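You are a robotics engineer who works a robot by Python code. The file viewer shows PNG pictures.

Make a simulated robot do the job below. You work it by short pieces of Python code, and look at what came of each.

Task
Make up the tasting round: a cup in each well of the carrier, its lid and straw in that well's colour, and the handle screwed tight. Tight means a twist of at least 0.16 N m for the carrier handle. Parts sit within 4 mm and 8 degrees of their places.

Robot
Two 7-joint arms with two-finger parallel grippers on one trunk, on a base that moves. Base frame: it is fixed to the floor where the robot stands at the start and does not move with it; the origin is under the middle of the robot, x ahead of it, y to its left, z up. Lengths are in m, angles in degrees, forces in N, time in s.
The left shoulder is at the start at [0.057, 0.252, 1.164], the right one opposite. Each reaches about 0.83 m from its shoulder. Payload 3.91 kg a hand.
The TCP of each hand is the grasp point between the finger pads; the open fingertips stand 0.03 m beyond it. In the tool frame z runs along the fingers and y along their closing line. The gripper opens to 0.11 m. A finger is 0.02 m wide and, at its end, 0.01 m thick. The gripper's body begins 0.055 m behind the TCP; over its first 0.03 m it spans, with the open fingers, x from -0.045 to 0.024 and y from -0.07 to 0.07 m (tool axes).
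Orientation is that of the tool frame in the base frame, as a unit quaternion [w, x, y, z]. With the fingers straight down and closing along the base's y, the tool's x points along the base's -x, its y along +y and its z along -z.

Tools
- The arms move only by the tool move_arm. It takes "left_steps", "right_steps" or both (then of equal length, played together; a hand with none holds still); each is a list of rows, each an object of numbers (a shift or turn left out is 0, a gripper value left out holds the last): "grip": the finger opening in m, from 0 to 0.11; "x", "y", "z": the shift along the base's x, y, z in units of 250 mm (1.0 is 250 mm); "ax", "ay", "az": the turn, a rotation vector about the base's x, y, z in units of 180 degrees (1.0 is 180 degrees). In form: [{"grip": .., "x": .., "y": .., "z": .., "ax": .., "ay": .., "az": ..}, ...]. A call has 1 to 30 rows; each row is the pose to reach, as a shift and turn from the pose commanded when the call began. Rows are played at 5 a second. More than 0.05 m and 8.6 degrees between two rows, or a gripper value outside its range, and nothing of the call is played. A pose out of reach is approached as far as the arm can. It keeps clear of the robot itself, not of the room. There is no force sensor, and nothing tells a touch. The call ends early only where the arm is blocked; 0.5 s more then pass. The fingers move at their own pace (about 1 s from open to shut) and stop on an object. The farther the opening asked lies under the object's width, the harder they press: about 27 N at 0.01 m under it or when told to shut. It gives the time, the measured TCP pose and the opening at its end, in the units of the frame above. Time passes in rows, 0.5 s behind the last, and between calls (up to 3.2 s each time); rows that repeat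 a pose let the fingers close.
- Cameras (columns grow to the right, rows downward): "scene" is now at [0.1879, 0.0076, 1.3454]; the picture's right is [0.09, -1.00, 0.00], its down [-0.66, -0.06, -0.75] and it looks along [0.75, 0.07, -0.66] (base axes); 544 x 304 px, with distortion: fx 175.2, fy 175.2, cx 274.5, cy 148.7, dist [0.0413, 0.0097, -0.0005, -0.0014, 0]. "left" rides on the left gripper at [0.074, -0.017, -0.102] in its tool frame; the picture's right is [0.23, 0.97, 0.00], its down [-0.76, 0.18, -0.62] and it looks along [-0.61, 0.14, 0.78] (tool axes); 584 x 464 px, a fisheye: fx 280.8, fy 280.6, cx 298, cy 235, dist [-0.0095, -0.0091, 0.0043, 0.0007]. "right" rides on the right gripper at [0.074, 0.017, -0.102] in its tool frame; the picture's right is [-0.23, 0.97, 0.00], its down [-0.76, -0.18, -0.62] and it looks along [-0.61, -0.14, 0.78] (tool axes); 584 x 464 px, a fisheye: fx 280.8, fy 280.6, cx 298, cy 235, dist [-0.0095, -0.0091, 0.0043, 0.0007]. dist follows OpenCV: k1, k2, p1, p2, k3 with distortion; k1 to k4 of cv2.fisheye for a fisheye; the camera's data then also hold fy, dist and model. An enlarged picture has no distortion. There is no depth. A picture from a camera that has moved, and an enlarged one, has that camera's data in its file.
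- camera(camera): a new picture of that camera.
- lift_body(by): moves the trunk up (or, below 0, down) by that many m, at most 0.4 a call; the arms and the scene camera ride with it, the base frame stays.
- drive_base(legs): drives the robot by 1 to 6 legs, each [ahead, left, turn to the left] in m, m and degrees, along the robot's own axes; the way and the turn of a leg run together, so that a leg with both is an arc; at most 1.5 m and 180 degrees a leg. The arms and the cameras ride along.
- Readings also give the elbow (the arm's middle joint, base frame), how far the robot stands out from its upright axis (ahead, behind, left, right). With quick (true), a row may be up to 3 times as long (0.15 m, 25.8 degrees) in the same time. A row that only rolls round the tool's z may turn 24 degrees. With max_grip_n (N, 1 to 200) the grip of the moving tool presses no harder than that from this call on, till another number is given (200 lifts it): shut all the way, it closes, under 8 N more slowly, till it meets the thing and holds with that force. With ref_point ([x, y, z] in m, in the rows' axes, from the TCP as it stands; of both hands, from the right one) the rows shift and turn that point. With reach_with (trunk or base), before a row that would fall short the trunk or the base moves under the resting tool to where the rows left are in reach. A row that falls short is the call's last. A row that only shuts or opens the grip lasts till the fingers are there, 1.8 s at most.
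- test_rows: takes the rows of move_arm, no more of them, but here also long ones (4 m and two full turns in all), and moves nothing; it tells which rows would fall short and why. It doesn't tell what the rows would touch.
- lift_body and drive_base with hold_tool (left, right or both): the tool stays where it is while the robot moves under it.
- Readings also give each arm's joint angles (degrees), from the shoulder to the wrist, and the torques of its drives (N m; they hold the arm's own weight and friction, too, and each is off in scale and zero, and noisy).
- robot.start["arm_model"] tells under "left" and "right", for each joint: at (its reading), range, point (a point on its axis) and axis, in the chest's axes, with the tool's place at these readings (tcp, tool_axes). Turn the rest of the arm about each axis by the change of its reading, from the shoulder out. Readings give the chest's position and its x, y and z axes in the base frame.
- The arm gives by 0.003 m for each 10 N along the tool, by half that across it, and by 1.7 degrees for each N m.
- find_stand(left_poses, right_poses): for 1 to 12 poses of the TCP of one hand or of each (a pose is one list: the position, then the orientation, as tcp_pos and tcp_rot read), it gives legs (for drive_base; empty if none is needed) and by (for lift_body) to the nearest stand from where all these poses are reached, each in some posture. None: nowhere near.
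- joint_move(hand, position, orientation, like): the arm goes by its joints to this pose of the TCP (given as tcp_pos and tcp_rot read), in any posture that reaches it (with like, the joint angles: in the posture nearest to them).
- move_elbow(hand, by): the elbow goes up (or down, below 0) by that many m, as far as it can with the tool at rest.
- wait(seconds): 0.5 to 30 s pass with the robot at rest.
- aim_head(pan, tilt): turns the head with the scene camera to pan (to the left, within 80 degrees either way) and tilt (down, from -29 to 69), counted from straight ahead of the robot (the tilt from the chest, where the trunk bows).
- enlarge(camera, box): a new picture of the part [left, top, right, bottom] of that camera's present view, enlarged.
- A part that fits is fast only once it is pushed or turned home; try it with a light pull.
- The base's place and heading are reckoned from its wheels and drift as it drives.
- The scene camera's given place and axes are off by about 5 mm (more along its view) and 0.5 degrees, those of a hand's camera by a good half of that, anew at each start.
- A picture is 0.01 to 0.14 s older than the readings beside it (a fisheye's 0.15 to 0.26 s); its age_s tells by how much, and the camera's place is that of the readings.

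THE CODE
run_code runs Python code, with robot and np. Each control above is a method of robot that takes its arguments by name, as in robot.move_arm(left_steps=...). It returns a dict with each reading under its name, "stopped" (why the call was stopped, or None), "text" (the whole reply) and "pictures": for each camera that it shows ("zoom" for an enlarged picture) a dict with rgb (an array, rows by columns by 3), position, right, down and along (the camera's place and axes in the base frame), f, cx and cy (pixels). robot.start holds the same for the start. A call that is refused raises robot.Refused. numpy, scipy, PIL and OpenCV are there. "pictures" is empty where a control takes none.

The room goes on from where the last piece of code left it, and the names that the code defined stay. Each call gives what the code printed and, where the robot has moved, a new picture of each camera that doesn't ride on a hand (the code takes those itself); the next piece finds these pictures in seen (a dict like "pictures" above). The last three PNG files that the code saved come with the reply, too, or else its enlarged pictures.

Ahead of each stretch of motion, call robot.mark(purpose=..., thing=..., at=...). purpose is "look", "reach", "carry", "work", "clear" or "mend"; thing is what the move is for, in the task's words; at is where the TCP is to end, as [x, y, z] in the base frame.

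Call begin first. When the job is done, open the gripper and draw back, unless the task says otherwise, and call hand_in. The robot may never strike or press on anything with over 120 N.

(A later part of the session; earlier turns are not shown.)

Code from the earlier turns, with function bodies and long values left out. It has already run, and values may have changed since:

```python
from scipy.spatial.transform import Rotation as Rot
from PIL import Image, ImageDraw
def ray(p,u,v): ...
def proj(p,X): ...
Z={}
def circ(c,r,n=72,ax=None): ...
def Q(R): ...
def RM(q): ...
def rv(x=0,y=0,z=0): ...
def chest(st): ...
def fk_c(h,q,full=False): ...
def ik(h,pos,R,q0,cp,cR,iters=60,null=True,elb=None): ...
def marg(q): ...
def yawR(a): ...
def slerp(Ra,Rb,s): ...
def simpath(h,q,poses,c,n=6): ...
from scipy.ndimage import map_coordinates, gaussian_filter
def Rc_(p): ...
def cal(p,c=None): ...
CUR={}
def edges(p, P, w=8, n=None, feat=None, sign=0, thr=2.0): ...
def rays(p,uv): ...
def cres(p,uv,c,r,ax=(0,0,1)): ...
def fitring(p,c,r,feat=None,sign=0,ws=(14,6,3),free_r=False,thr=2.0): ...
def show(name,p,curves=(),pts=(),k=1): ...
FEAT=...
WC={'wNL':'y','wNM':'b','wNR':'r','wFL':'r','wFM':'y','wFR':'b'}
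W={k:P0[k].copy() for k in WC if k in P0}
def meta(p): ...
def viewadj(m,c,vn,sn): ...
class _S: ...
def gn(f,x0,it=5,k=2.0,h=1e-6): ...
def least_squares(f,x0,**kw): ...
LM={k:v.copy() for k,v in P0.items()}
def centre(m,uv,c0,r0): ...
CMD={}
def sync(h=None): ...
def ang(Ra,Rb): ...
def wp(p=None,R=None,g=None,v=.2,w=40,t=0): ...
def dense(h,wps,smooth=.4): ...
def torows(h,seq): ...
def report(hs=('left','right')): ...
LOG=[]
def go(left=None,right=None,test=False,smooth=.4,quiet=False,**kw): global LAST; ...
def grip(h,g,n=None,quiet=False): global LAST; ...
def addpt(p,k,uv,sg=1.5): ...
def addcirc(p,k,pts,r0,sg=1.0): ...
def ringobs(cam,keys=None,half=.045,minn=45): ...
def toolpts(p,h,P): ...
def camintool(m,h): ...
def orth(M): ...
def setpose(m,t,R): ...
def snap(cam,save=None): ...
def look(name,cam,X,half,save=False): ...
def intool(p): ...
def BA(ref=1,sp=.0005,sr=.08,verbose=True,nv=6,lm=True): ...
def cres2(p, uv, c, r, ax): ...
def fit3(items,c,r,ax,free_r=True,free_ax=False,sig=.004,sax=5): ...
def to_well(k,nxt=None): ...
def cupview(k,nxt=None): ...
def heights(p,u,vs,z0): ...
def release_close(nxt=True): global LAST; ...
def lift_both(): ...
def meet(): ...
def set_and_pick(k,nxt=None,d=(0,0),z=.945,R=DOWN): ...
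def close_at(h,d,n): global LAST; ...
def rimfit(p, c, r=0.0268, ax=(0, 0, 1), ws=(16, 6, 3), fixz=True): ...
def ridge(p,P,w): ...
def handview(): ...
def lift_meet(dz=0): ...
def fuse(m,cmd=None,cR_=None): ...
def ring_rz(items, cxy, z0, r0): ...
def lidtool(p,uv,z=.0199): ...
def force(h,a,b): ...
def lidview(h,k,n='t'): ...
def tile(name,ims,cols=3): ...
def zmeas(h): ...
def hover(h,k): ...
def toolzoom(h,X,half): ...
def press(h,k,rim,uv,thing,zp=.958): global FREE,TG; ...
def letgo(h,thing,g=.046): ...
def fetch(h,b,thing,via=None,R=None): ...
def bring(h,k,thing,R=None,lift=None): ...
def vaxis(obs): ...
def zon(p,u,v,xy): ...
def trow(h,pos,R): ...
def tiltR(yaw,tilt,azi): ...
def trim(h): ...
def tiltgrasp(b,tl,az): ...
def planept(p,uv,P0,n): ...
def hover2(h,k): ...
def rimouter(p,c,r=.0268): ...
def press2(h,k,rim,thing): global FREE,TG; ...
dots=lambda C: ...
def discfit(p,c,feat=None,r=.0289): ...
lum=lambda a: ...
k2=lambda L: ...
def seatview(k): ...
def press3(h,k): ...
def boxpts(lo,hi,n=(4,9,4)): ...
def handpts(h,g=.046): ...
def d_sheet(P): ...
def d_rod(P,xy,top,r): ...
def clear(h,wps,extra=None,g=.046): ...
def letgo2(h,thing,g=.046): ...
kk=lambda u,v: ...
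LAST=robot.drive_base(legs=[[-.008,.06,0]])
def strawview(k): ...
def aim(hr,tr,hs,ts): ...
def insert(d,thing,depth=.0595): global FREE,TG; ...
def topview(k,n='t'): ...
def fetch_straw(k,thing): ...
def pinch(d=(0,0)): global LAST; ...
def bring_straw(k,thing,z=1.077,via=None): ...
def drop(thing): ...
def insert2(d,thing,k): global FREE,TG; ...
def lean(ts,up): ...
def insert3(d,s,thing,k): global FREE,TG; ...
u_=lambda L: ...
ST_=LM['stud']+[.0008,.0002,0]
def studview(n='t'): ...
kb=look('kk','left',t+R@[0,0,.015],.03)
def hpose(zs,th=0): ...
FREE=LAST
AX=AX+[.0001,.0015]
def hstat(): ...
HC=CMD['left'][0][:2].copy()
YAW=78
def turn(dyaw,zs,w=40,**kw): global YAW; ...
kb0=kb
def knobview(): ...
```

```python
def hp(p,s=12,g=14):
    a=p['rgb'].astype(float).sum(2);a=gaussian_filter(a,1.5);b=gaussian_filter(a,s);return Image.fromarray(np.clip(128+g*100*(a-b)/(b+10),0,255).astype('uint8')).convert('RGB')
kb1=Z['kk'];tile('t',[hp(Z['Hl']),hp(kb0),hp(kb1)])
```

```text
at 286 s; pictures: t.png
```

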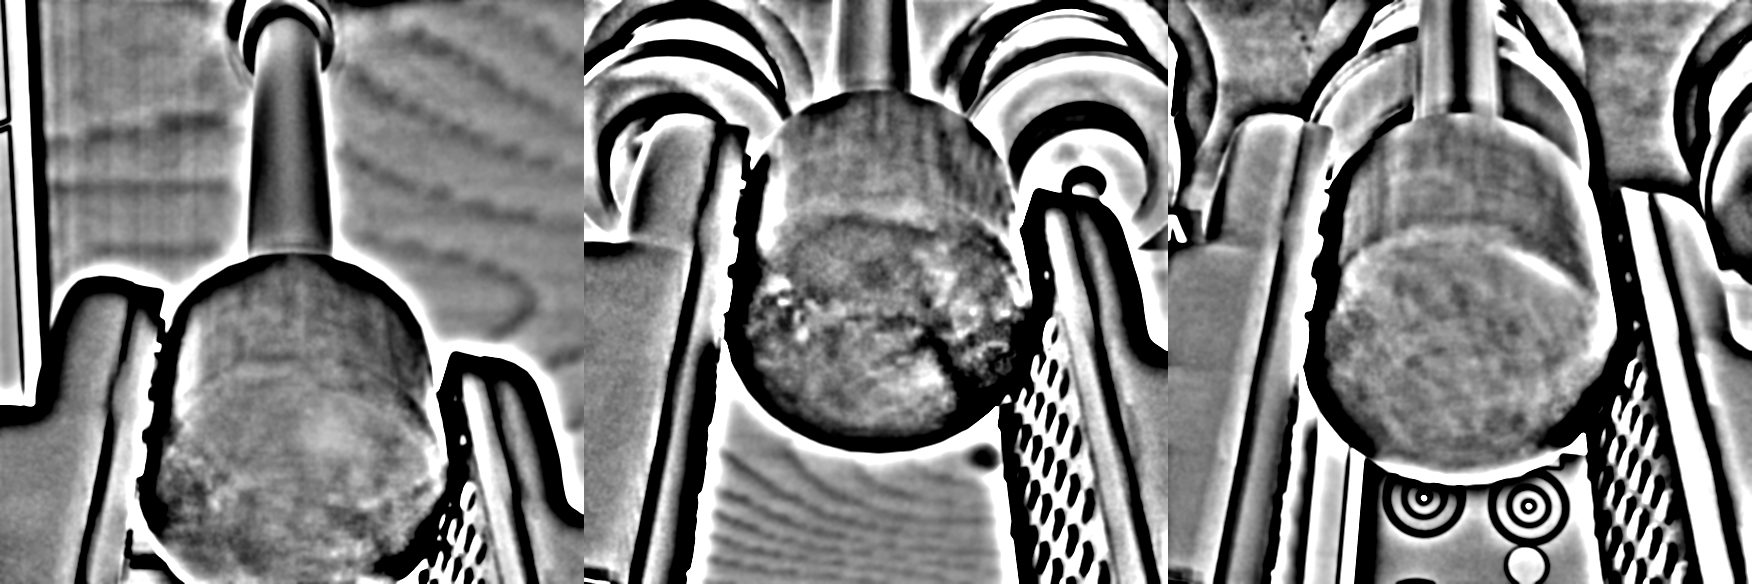

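```python
def grain():
    snap('left');t,R=CUR['left']['tool'];return look('gr','left',t+R@[.008,0,.016],.02)
g0=grain()
grip('left',0,20,quiet=True);hstat();g1=grain()
turn(-37,.9005);g2=grain()
tile('t',[hp(g,10,20) for g in(g0,g1,g2)]+[show(None,dict(g,rgb=(255*(g['rgb']/255.)**.6).astype('uint8'))) for g in(g0,g1,g2)])
```

```text
socket z 0.9009 cmd 0.9015 F [ 1.1 -0.  -4. ] t7 0.2 q7 71.1 w 0.0311 err [ 1.   1.1 -0.9] [-0.09  0.24 -0.05]
yaw -49 socket z 0.9006 cmd 0.9005 F [ 1.4 -1.2  2.2] t7 0.16 q7 35.0 w 0.0307 err [ 0.7  1.  -0.1] [ 0.05  0.1  -0.03]
at 288 s; pictures: scene, t.png
```

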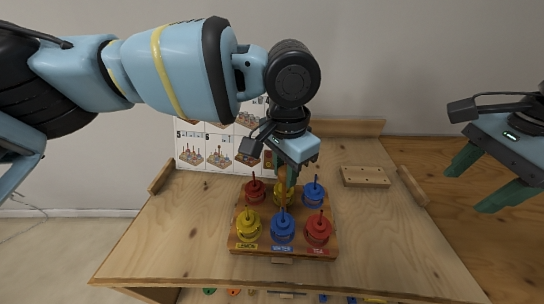

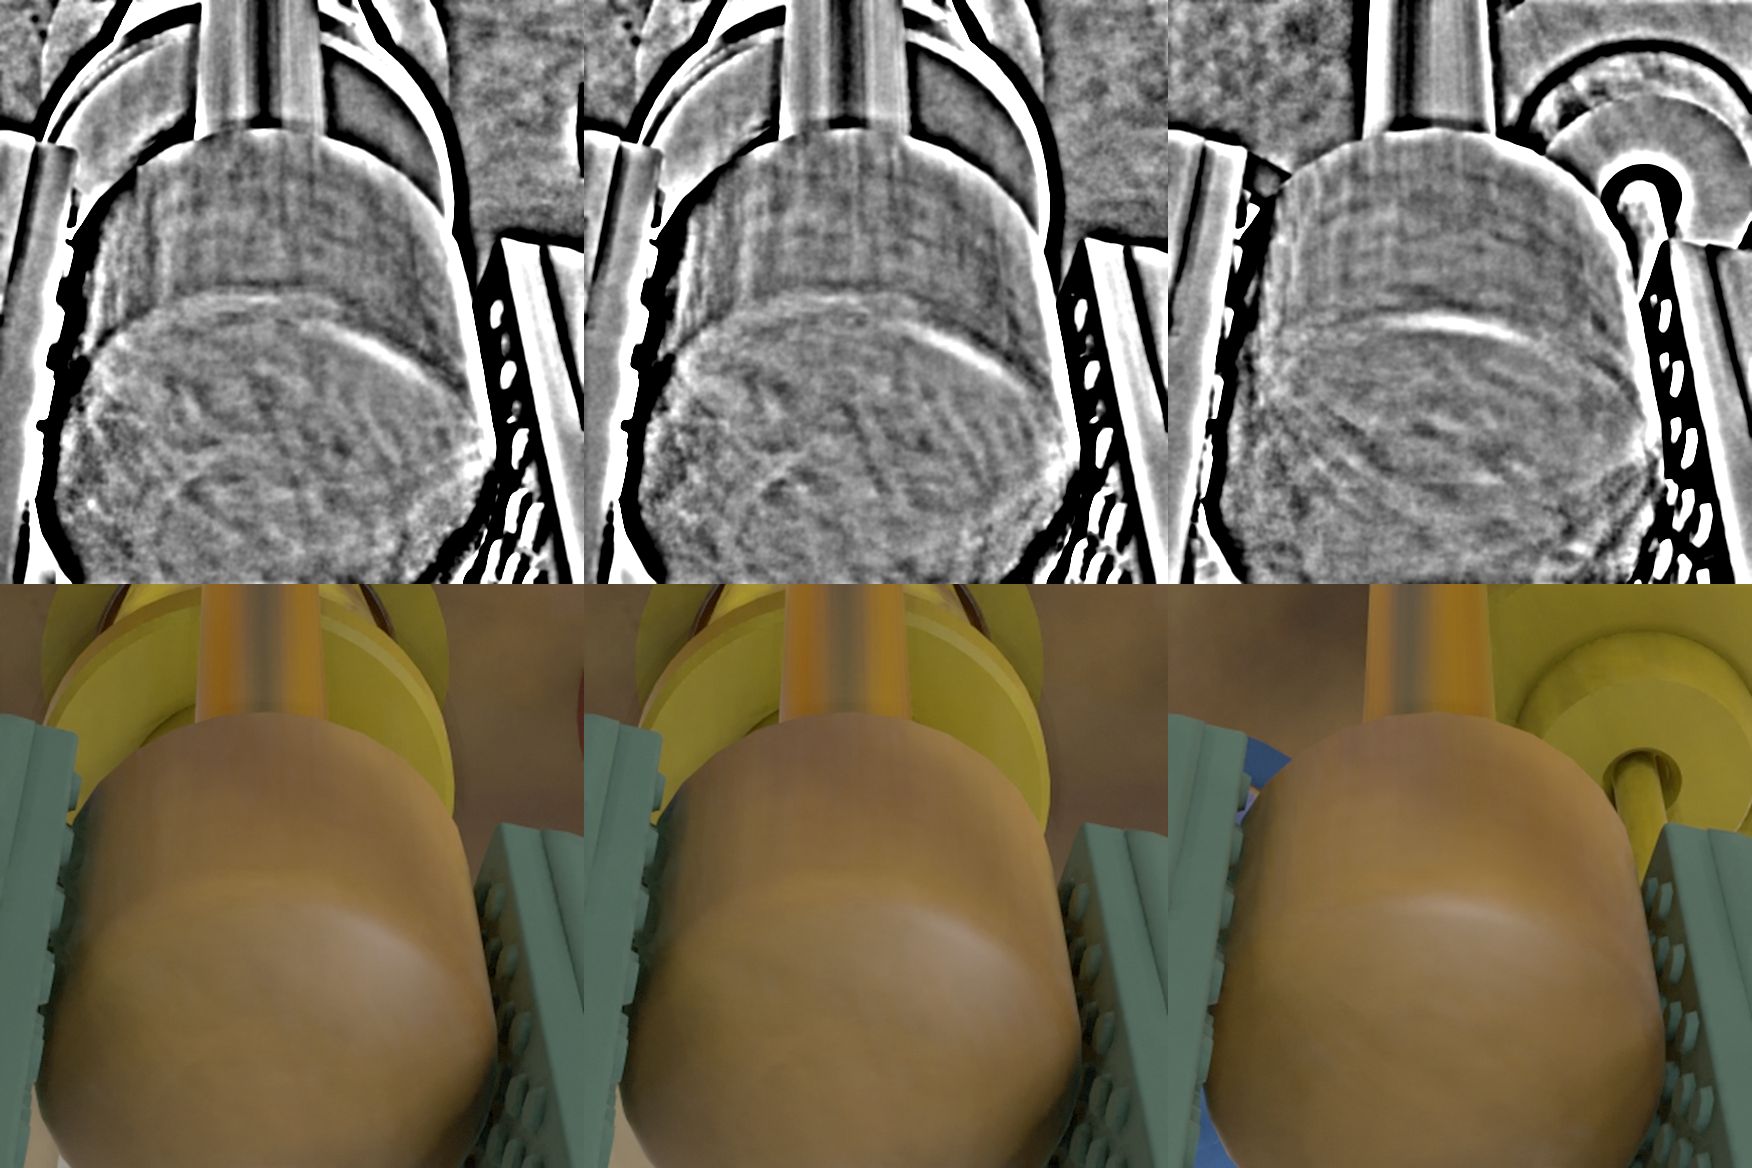

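```python
def sockz():
    snap('scene');p=look('ks','scene',np.r_[HC,.92],.022);return p
s0=sockz()
turn(-100,.8998);g3=grain();s1=sockz()
tile('t',[hp(g2,10,20),hp(g3,10,20),show(None,s0,[np.r_[HC-[.0089,0],.9186][None]]),show(None,s1,[np.r_[HC-[.0089,0],.9186][None]])],2)
```

```text
yaw -149 socket z 0.9000 cmd 0.8998 F [ 1.6 -0.2 -2.3] t7 0.16 q7 -63.5 w 0.0307 err [-0.4  0.3  0. ] [ 0.14 -0.08 -0.04]
at 291 s; pictures: scene, t.png
```

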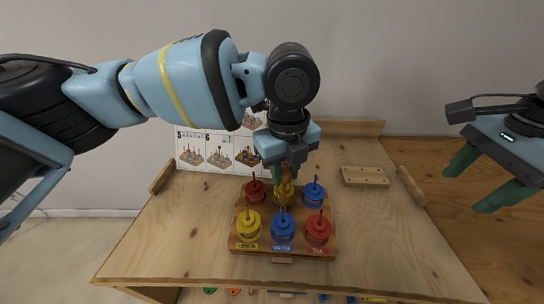

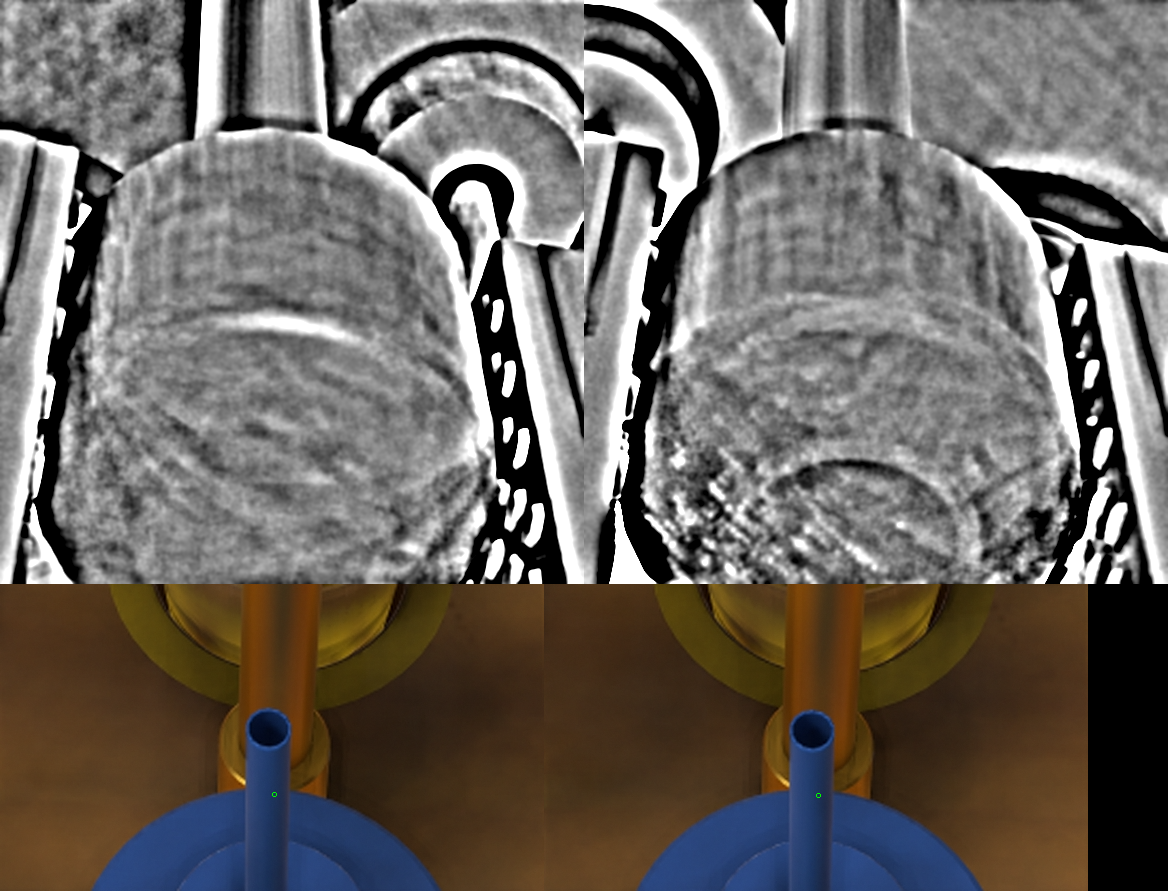

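```python
turn(-100,.8990);g4=grain();s2=sockz()
t,R=CUR['left']['tool'];pl=look('kl','left',np.r_[HC,.905],.024)
tile('t',[hp(g3,10,20),hp(g4,10,20),show(None,pl,dots(circ(np.r_[HC,.8987],.0089,12))),show(None,s1,[np.r_[HC-[.0089,0],.9186][None]]),show(None,s2,[np.r_[HC-[.0089,0],.9186][None]])],3)
```

```text
yaw -249 socket z 0.8996 cmd 0.8990 F [2.  0.3 1. ] t7 0.13 q7 -162.7 w 0.0307 err [-0.1  1.2 -0.7] [-0.22 -0.12  0.19]
at 294 s; pictures: scene, t.png
```

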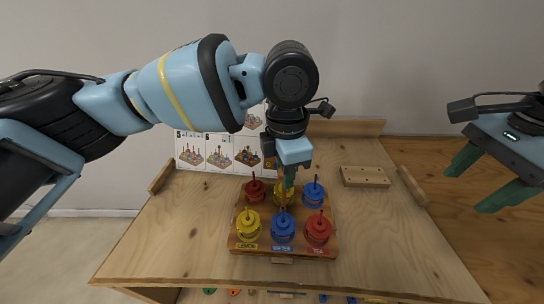

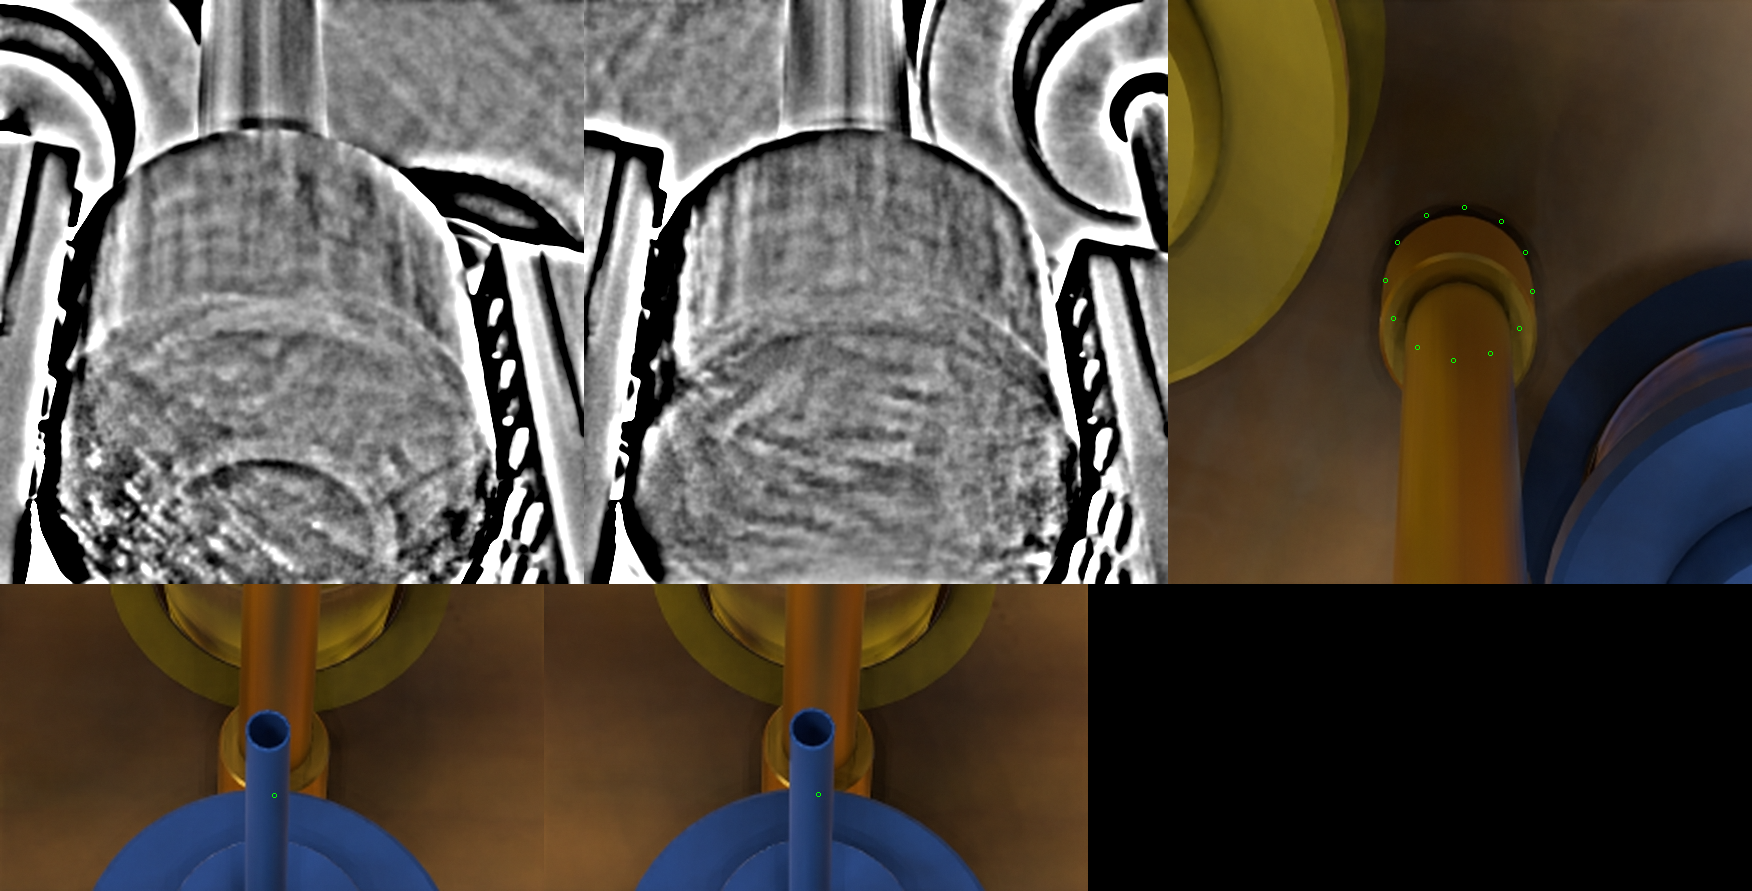

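```python
def roll(dyaw,w=100,test=False):
    global YAW
    n=int(np.ceil(abs(dyaw)/60));R0=CMD['left'][1]
    go(left=[wp(None,rv(0,0,dyaw*i/n)@R0,w=w) for i in range(1,n+1)],quiet=True,test=test)
    if not test:YAW+=dyaw
def regrip(n=20):
    robot.mark(purpose='reach',thing='handle',at=[float(v) for v in CMD['left'][0]])
    grip('left',.046,quiet=True);roll(80-YAW)
    snap('left');t,R=CUR['left']['tool'];p=look('kk','left',t+R@[0,0,.03],.04)
    return show(None,intool(p),dots(circ([0,0,.0295],.016,16)))
regrip().save('t.png');report(['left'])
```

```text
19 rows: left hand would fall short: row 11, 12, 13, 14, 15, 16, 17, 18, 19 (row 11: joint 7 at its end (1 is at the shoulder); short by 0.0 m and 156.0 degrees; another posture of the arm reaches the last pose; with reach_with the robot looks for a place from which the rows are in reach)
Traceback (most recent call last):
  File "code133", line 12, in <module>
    regrip().save('t.png');report(['left'])
    ~~~~~~^^
  File "code133", line 9, in regrip
    grip('left',.046,quiet=True);roll(80-YAW)
                                 ~~~~^^^^^^^^
  File "code133", line 5, in roll
    go(left=[wp(None,rv(0,0,dyaw*i/n)@R0,w=w) for i in range(1,n+1)],quiet=True,test=test)
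    ~~^^^^^^^^^^^^^^^^^^^^^^^^^^^^^^^^^^^^^^^^^^^^^^^^^^^^^^^^^^^^^^^^^^^^^^^^^^^^^^^^^^^^
  File "code22", line 45, in go
    if not test:raise RuntimeError('not in reach')
                ^^^^^^^^^^^^^^^^^^^^^^^^^^^^^^^^^^
RuntimeError: not in reach
at 295 s; pictures: scene
```

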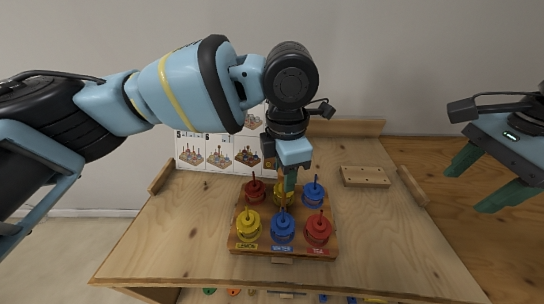

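```python
def roll(dyaw,step=22,dz=0):
    global YAW,LAST
    n=int(np.ceil(abs(dyaw)/step))+1;v=np.ones(n);v[0]=v[-1]=.5;s=np.cumsum(v)/v.sum()
    rows=[dict(az=float(dyaw*a/180),z=float(dz*a/.25)) for a in s]
    t=robot.test_rows(left_steps=rows)['text'];assert 'every row is in reach' in t,t
    LAST=robot.move_arm(left_steps=rows)
    if LAST['stopped']:print(LAST['text']);raise RuntimeError('stopped')
    CMD['left'][1]=rv(0,0,dyaw)@CMD['left'][1];CMD['left'][0]=CMD['left'][0]+[0,0,dz];YAW+=dyaw
def kview():
    snap('left');t,R=CUR['left']['tool'];p=look('kk','left',t+R@[0,0,.04],.045)
    return show(None,intool(p),dots(circ([0,0,.0295],.016,16))+dots(circ([0,0,.1655],.0089,12)))
a=kview();roll(80-YAW);b=kview();tile('t',[a,b]);report(['left'])
```

```text
t 298.8 stopped None
left [0.6256 0.0713 1.0688] err mm [ 0.4  0.9 -0.2] deg [ 0.07 -0.09  0.27] w 0.0459 
   q [140.1, 14.6, -103.7, 100.2, 113.7, -79.7, 160.9] tq [18.71, 1.83, 6.93, -3.04, 0.13, -0.14, 0.12] el [0.5499, 0.3653, 1.2992]
at 299 s; pictures: scene, t.png
```

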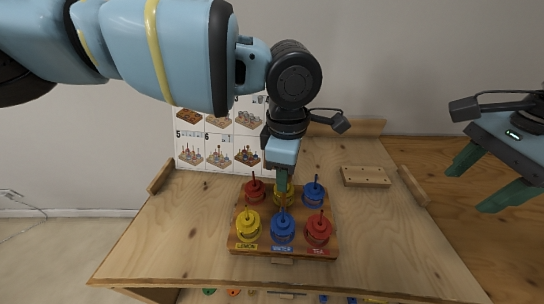

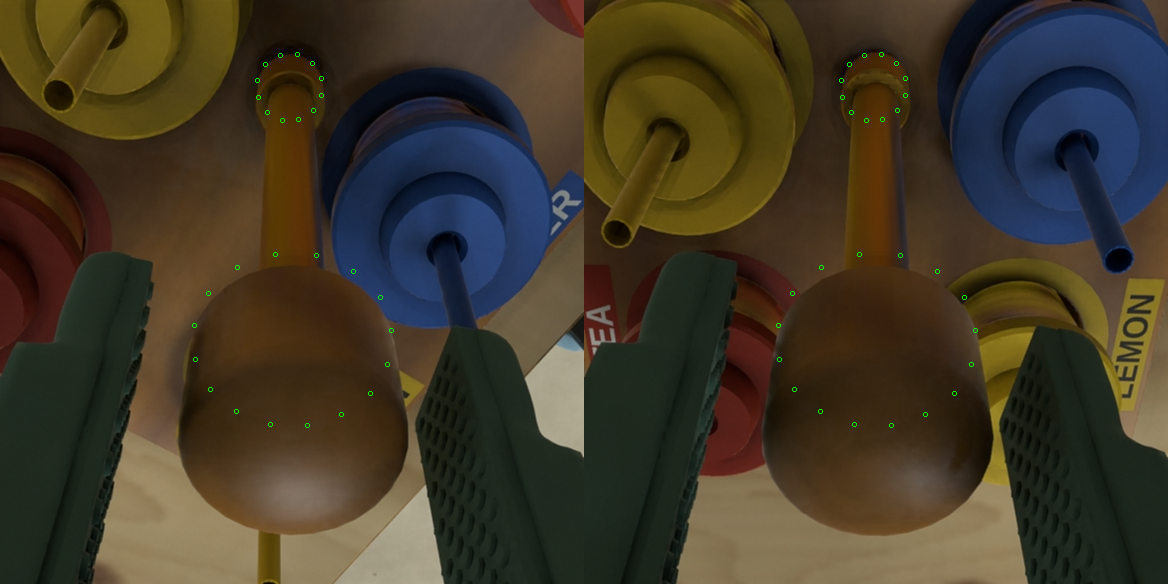

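```python
robot.mark(purpose='work',thing='handle',at=[float(v) for v in CMD['left'][0]])
grip('left',0,20,quiet=True);FREE=LAST;hstat();G=[grain()]
def screw(segs,pitch=.0018):
    for a in segs:
        zs=CMD['left'][0][2]-.170+pitch*a/360
        turn(a,zs);G.append(grain())
        if LAST['left_joint torques'][6]<.04:print('torque up');break
screw([-165,-160])
tile('t',[hp(g,10,20) for g in G[-3:]]+[show(None,sockz(),[np.r_[HC-[.0089,0],.9186][None]])])
```

```text
socket z 0.8991 cmd 0.8990 F [-0. -0. -0.] t7 0.15 q7 161.1 w 0.0309 err [ 0.2  0.9 -0.2] [ 0.07 -0.09  0.34]
yaw -85 socket z 0.8972 cmd 0.8982 F [ 3.4  0.1 -1. ] t7 0.16 q7 -0.1 w 0.0309 err [-0.7  0.2 -1.4] [0.08 0.08 0.11]
yaw -245 socket z 0.8974 cmd 0.8974 F [ 1.6  0.4 -8.8] t7 0.25 q7 -158.8 w 0.0308 err [-1.1  0.2 -0.2] [ 0.1  -0.06  0.07]
at 310 s; pictures: scene, t.png
```

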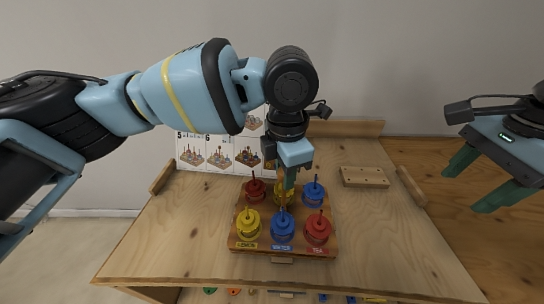

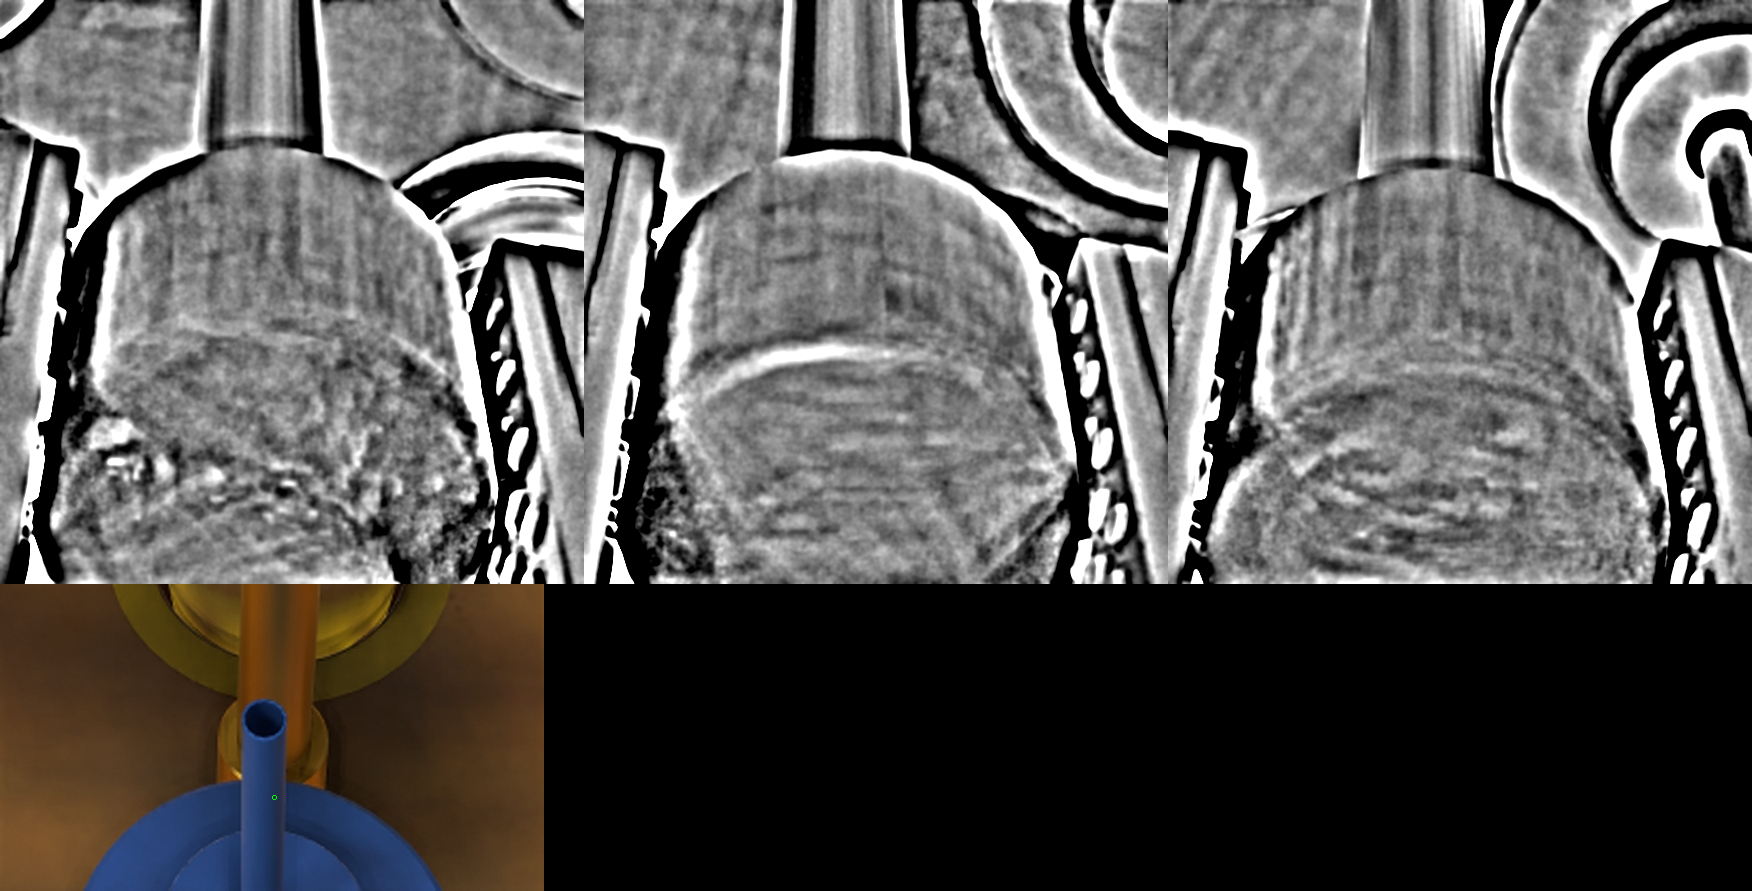

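```python
report(['left'])
for c_ in('scene','left','right'):snap(c_)
ims=[]
for c_ in('left','scene'):
    p=look('rr',c_,ST_-[0,0,.01],.075 if c_=='left' else .13);pts=[]
    for k in W:
        o=fitring(p,W[k],.0311,feat=FEAT[WC[k]],sign=-1,ws=(12,6,3) if c_=='left' else (6,3,2),thr=1.5)
        if o is None or len(o[2])<18:continue
        print(c_,k,((o[0]-W[k])*1000).round(1),len(o[2]));pts.append(o[2])
    ims.append(show(None,p,[],pts,k=1 if c_=='left' else 2))
tile('t',ims)
tile('u',[show(None,look('a','scene',[.53,-.05,.885],.03)),show(None,look('a','scene',[.52,.185,.885],.03)),show(None,look('a','scene',[.52,.065,.875],.03)),show(None,Z['cornerR']),show(None,Z['cornerL'])])
```

```text
t 310.4 stopped None
left [0.6241 0.0706 1.0672] err mm [-1.1  0.2 -0.2] deg [ 0.1  -0.06  0.07] w 0.0308 
   q [119.1, 15.5, -81.5, 100.3, 97.2, -98.8, -158.8] tq [22.45, 0.76, 9.49, -0.58, 0.08, -0.07, 0.25] el [0.5733, 0.3731, 1.2067]
left wNM [-1.8  2.   0. ] 44
left wFL [1.6 1.1 0. ] 36
left wFM [-0.3 -0.6  0. ] 43
left wFR [-2.6 -1.4  0. ] 25
left wNR [-4.  1.  0.] 33
scene wNL [3.4 2.3 0. ] 52
scene wNM [1.7 1.7 0. ] 54
scene wFL [4.8 0.3 0. ] 62
scene wFM [ 2.5 -0.5  0. ] 53
scene wFR [ 0.8 -1.4  0. ] 61
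scene wNR [-0.2  0.9  0. ] 55
at 310 s; pictures: t.png, u.png
```

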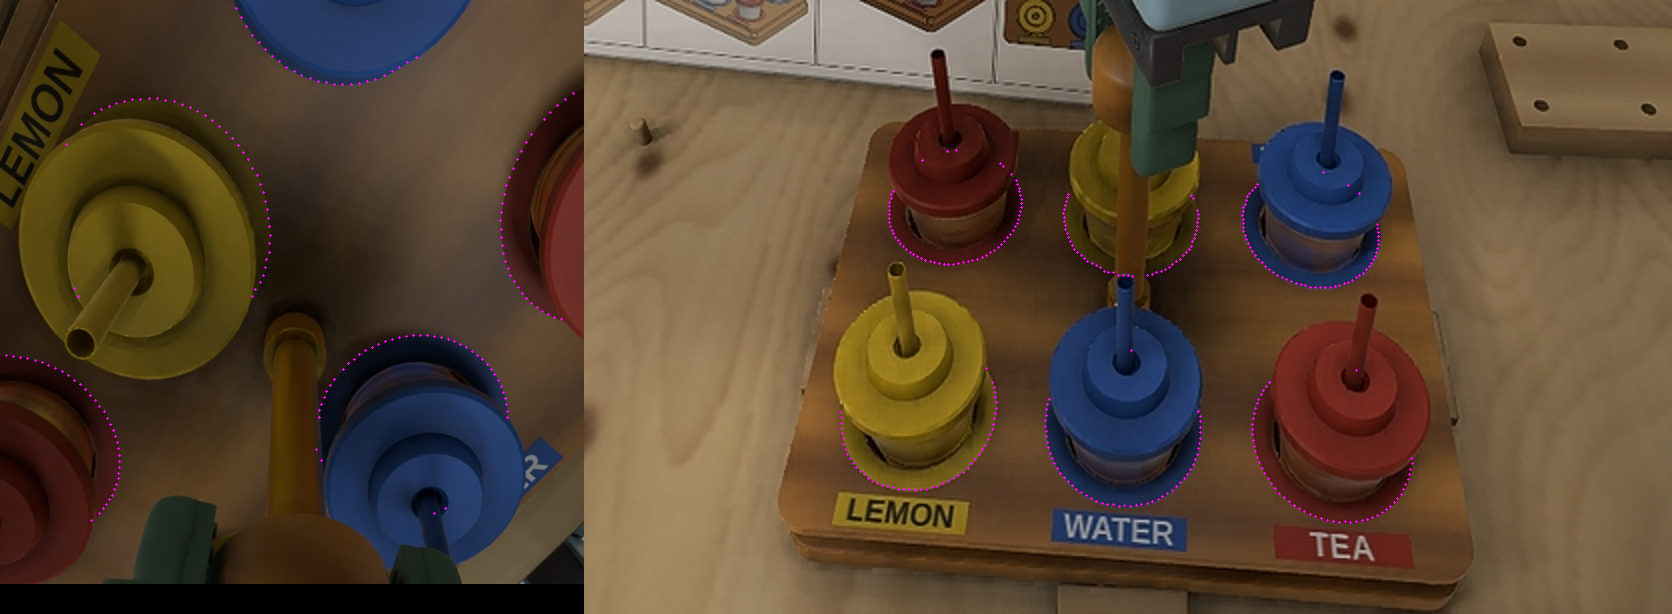

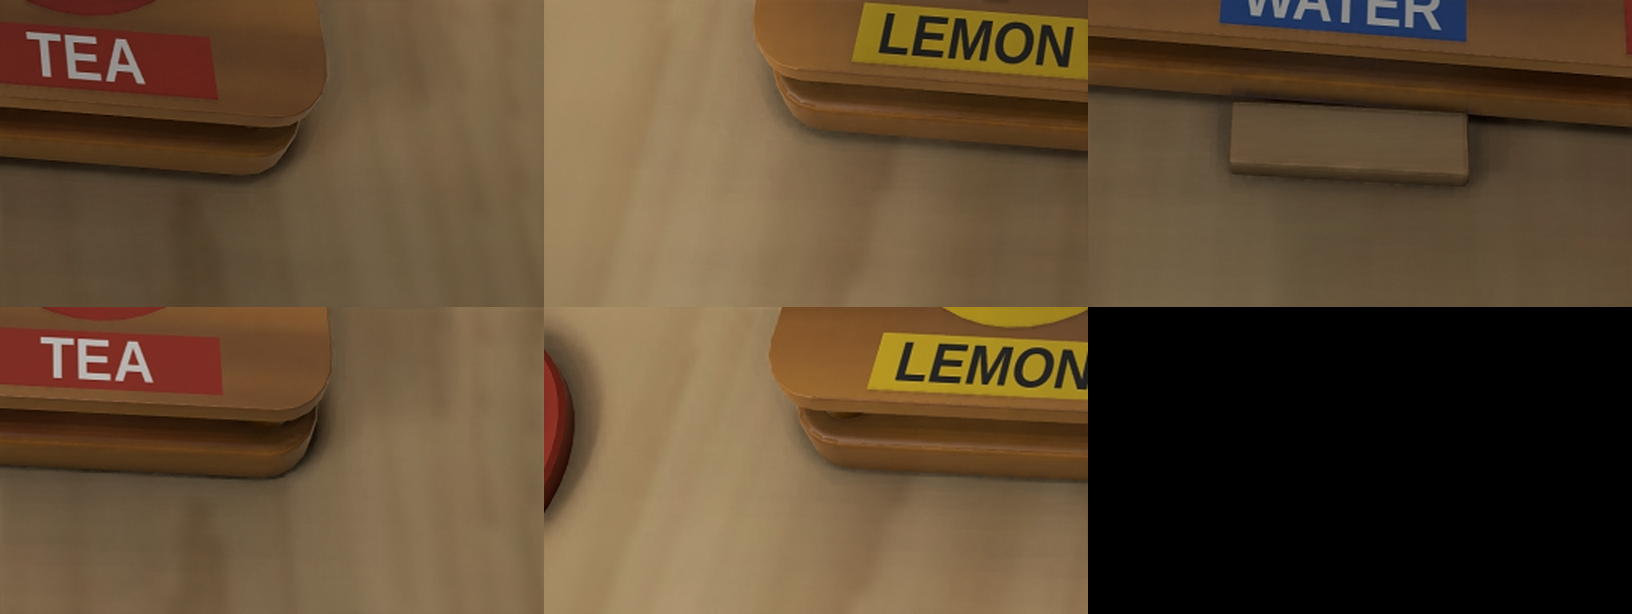

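```python
robot.mark(purpose='mend',thing='carrier',at=[float(v) for v in CMD['left'][0]-[0,0,.004]])
HANG=LAST
go(left=[wp(CMD['left'][0]-[0,0,.0045],v=.01)],smooth=.2,quiet=True);FREE=HANG;hstat()
robot.mark(purpose='work',thing='handle',at=[float(v) for v in CMD['left'][0]])
def creep(d,n=3):
    global LAST,YAW
    LAST=robot.move_arm(left_steps=[dict(az=float(d*(i+1)/n/180)) for i in range(n)]);CMD['left'][1]=rv(0,0,d)@CMD['left'][1];YAW+=d;print('yaw',YAW,LAST['stopped'],end=' ');hstat()
creep(-3);creep(-3)
```

```text
socket z 0.8931 cmd 0.8929 F [1.1 0.3 4. ] t7 0.23 q7 -158.9 w 0.0311 err [ 1.4  1.1 -0.1] [ 0.1  -0.06  0.07]
yaw -248 None socket z 0.8930 cmd 0.8929 F [ 2.8 -0.3  4.4] t7 0.1 q7 -161.6 w 0.0311 err [ 1.3  1.1 -0.1] [0.   0.   0.43]
yaw -251 None socket z 0.8934 cmd 0.8929 F [2.2 0.  5.2] t7 0.09 q7 -164.7 w 0.0311 err [ 1.2  1.1 -0.1] [0.   0.   0.22]
at 314 s; pictures: scene
```

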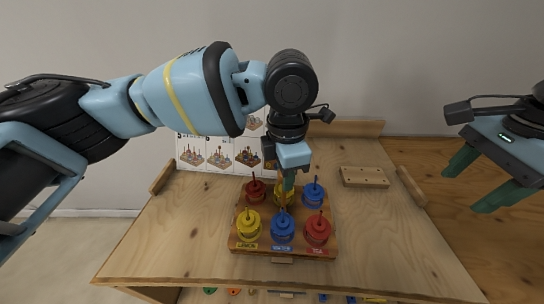

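```python
def carrier():
    out={}
    for c_ in('scene','left'):
        snap(c_);p=look('rr',c_,ST_-[0,0,.01],.075 if c_=='left' else .13);A=[];b=[]
        for k in W:
            o=fitring(p,W[k],.0311,feat=FEAT[WC[k]],sign=-1,ws=(12,6,3) if c_=='left' else (6,3,2),thr=1.5)
            if o is None or len(o[2])<25:continue
            r=W[k][:2]-LM['stud'][:2];d=(o[0]-W[k])[:2];A+=[[1,0,-r[1],r[0]],[0,1,r[0],r[1]]];b+=list(d)
        x=np.linalg.lstsq(np.array(A),np.array(b),rcond=None)[0];print(c_,'shift mm',(x[:2]*1000).round(1),'turn deg',np.degrees(x[2]).round(2),'scale %',(x[3]*100).round(2),len(b)//2)
carrier();G.append(grain())
tile('t',[hp(g,10,20) for g in G[-2:]]+[show(None,look('kl','left',np.r_[HC,.905],.02),dots(circ(np.r_[HC,.8987],.0089,12)))])
```

```text
scene shift mm [0.4 0.3] turn deg -1.35 scale % 0.1 6
left shift mm [0.1 0.1] turn deg -2.25 scale % 0.36 5
at 314 s; pictures: t.png
```

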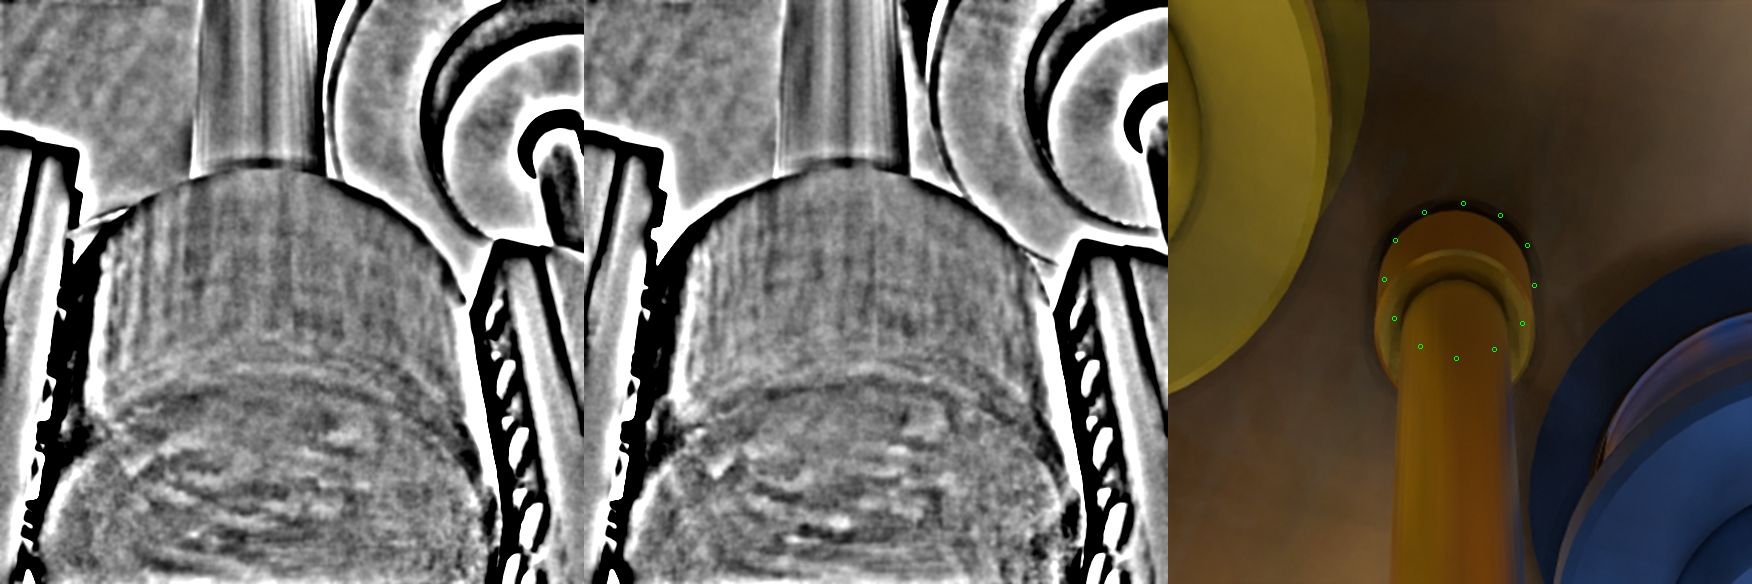

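```python
for r,c in LOG[-12:]:print(r['clock'],r['left_joint angles'],r['trunk travel left (down, up)'],r['chest position'])
robot.mark(purpose='reach',thing='handle',at=[float(v) for v in CMD['left'][0]+[0,0,.006]])
grip('left',.046,quiet=True);roll(60-YAW,step=8.4) if False else None
go(left=[wp(CMD['left'][0]+[0,0,.006],rv(0,0,15)@CMD['left'][1],v=.03)],smooth=.2,quiet=True);YAW+=15
roll(65-YAW);report(['left'])
robot.mark(purpose='work',thing='handle',at=[float(v) for v in CMD['left'][0]])
grip('left',0,20,quiet=True);FREE=LAST;hstat();G.append(grain());kview().save('t.png')
```

```text
282.0 [143.0, 13.9, -105.1, 99.4, 116.4, -79.7, 157.8] [-0.421, 0.093] [0.2308, 0.0623, 1.1689]
282.7 [142.8, 14.6, -104.9, 100.1, 116.1, -78.8, 158.0] [-0.421, 0.093] [0.2305, 0.0623, 1.1689]
285.8 [132.5, 15.8, -95.2, 99.8, 107.7, -87.0, 71.2] [-0.421, 0.093] [0.2287, 0.0617, 1.1741]
286.2 [132.5, 15.8, -95.2, 99.8, 107.7, -87.0, 71.1] [-0.426, 0.088] [0.2286, 0.0616, 1.1741]
287.9 [129.5, 15.9, -91.9, 99.8, 105.4, -89.9, 35.0] [-0.426, 0.088] [0.2284, 0.0617, 1.1743]
291.2 [122.7, 15.7, -84.8, 100.0, 100.0, -96.0, -63.5] [-0.426, 0.088] [0.2278, 0.0616, 1.1762]
294.5 [119.5, 15.5, -80.4, 100.3, 97.3, -99.7, -162.7] [-0.426, 0.088] [0.2288, 0.0616, 1.1742]
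295.1 [119.4, 15.5, -80.5, 100.4, 97.2, -99.7, -162.7] [-0.426, 0.088] [0.2289, 0.0616, 1.1742]
300.0 [140.1, 14.6, -103.7, 100.2, 113.7, -79.7, 161.1] [-0.426, 0.088] [0.2289, 0.0625, 1.172]
304.9 [125.4, 16.1, -88.7, 100.2, 102.1, -92.4, -0.1] [-0.426, 0.088] [0.2291, 0.0613, 1.1775]
310.4 [119.1, 15.5, -81.5, 100.3, 97.2, -98.8, -158.8] [-0.426, 0.088] [0.2269, 0.0613, 1.1772]
312.0 [118.7, 15.5, -81.8, 100.3, 96.8, -98.6, -158.9] [-0.426, 0.088] [0.2269, 0.0614, 1.1772]
t 319.5 stopped None
left [0.6251 0.072  1.0678] err mm [-0.1  1.6 -1.1] deg [ 0.06 -0.1   0.41] w 0.0457 
   q [138.9, 15.0, -102.0, 100.2, 112.6, -81.2, 146.7] tq [17.91, 1.82, 6.73, -2.66, 0.01, 0.02, 0.12] el [0.5503, 0.3682, 1.2977]
socket z 0.8979 cmd 0.8989 F [-0. -0. -0.] t7 0.17 q7 146.4 w 0.031 err [-0.1  1.6 -1.4] [ 0.12 -0.19  0.09]
at 321 s; pictures: scene, t.png
```

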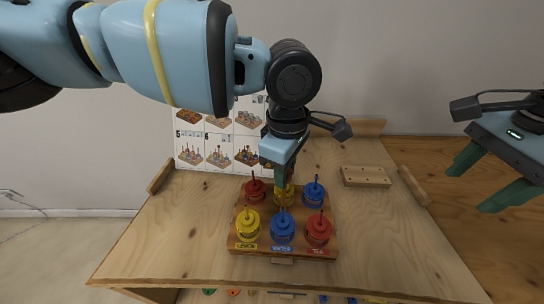

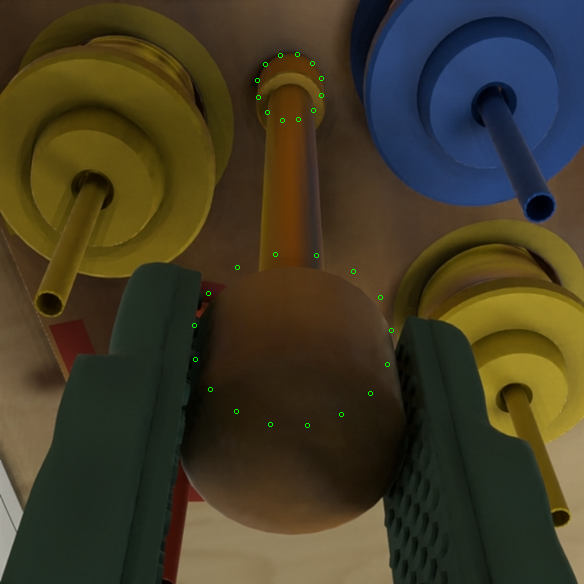

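```python
def unwrap(p,zb):
    q=cal(intool(p));th=np.radians(np.arange(-62,62.01,.5));zs=np.linspace(zb-.002,zb-.020,60)
    P=np.stack([np.outer(np.ones(60),.016*np.cos(th)),np.outer(np.ones(60),.016*np.sin(th)),np.outer(zs,np.ones(len(th)))],2).reshape(-1,3)
    uv=proj(q,P);a=np.log(p['rgb'].astype(float)[...,:2].sum(2)+5);U=map_coordinates(a,[uv[:,1],uv[:,0]],order=1).reshape(60,-1)
    return gaussian_filter(U,(2,1))-gaussian_filter(U,(2,9))
def zb_of(p,v):
    q=cal(intool(p));o,d=ray(q,265,v);return (o+d*(.016-o[0])/d[0])[2]
ALL=[('g0',g0,128),('g2',g2,128),('g3',g3,129),('g4',g4,129),('G0',G[0],147),('G1',G[1],150),('G2',G[2],166),('G3',G[3],166),('G4',G[4],147)]
UW={n:unwrap(p,zb_of(p,v)) for n,p,v in ALL};print([round(zb_of(p,v)*1000,1) for n,p,v in ALL])
def rel(a,b):
    x,y=UW[a].mean(0),UW[b].mean(0);out=[]
    for s in range(-170,171):
        u,v=(x[s:],y[:len(y)-s]) if s>=0 else (x[:s],y[-s:]);out.append((np.corrcoef(u,v)[0,1]*np.sqrt(len(u)/len(x)),-s*.5))
    out.sort(reverse=True);return [(round(c,2),s) for c,s in out[:1]]
for a,b in(('g0','g2'),('g2','g3'),('g3','g4'),('g4','G0'),('G0','G1'),('G1','G2'),('G0','G2'),('G2','G3'),('G3','G4'),('g4','G2')):print(a,b,rel(a,b))
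tile('t',[Image.fromarray(np.clip(128+UW[n]*5000,0,255).astype('uint8')).resize((996,120)).convert('RGB') for n,_,_ in ALL],1)
```

```text
[np.float64(25.7), np.float64(25.7), np.float64(25.6), np.float64(25.6), np.float64(22.7), np.float64(22.2), np.float64(19.8), np.float64(19.8), np.float64(22.7)]
g0 g2 [(np.float64(0.95), 0.0)]
g2 g3 [(np.float64(0.95), 0.0)]
g3 g4 [(np.float64(0.92), 0.0)]
g4 G0 [(np.float64(0.72), -1.0)]
G0 G1 [(np.float64(0.98), -0.5)]
G1 G2 [(np.float64(0.98), 0.0)]
G0 G2 [(np.float64(0.97), -0.5)]
G2 G3 [(np.float64(0.99), 0.0)]
G3 G4 [(np.float64(0.9), 2.0)]
g4 G2 [(np.float64(0.72), -1.5)]
at 321 s; pictures: t.png
```

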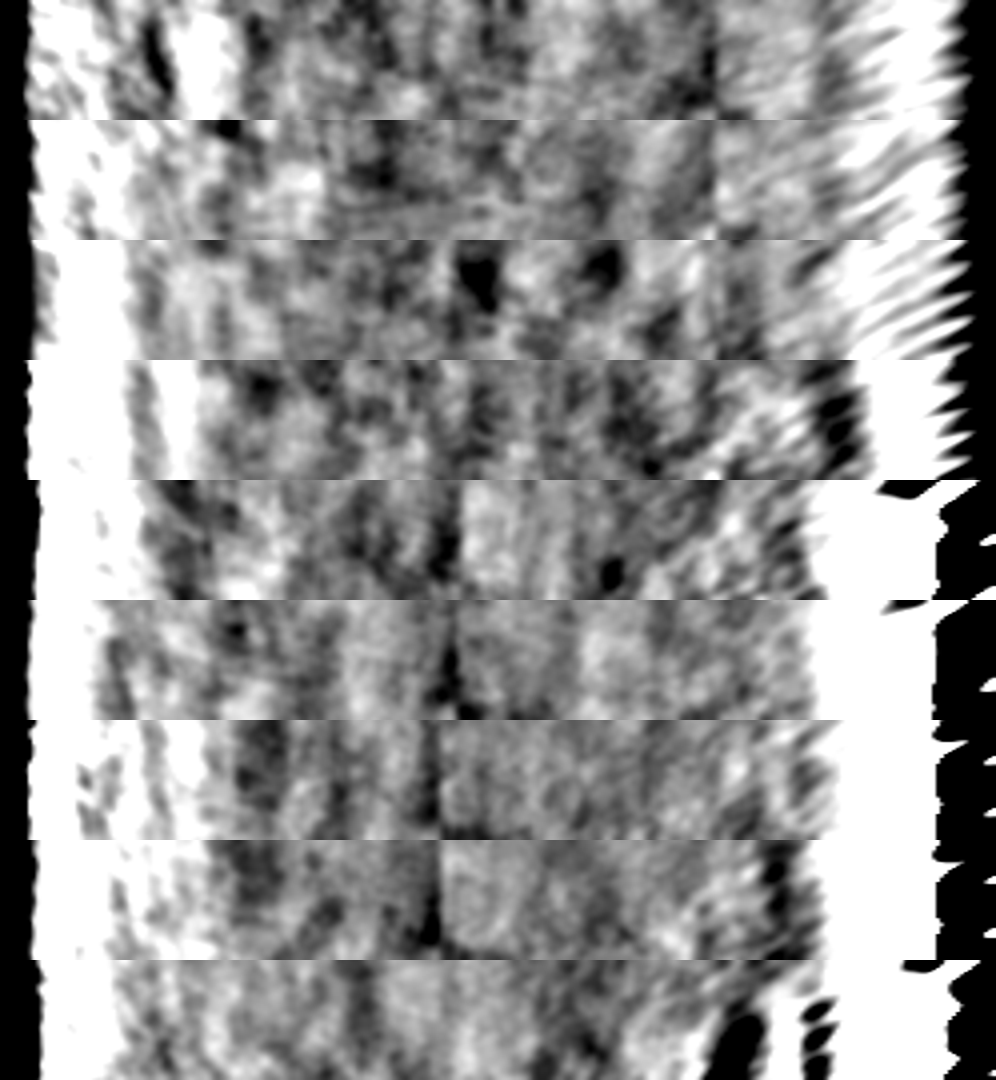

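```python
s3=sockz()
ims=[]
for s in(s0,s1,s2,s3):
    im=Image.fromarray((255*(s['rgb'][90:220,190:350]/255.)**.7).astype('uint8')).resize((480,390),Image.BICUBIC);ims.append(im)
tile('t',ims,4)
```

```text
at 321 s; pictures: t.png
```

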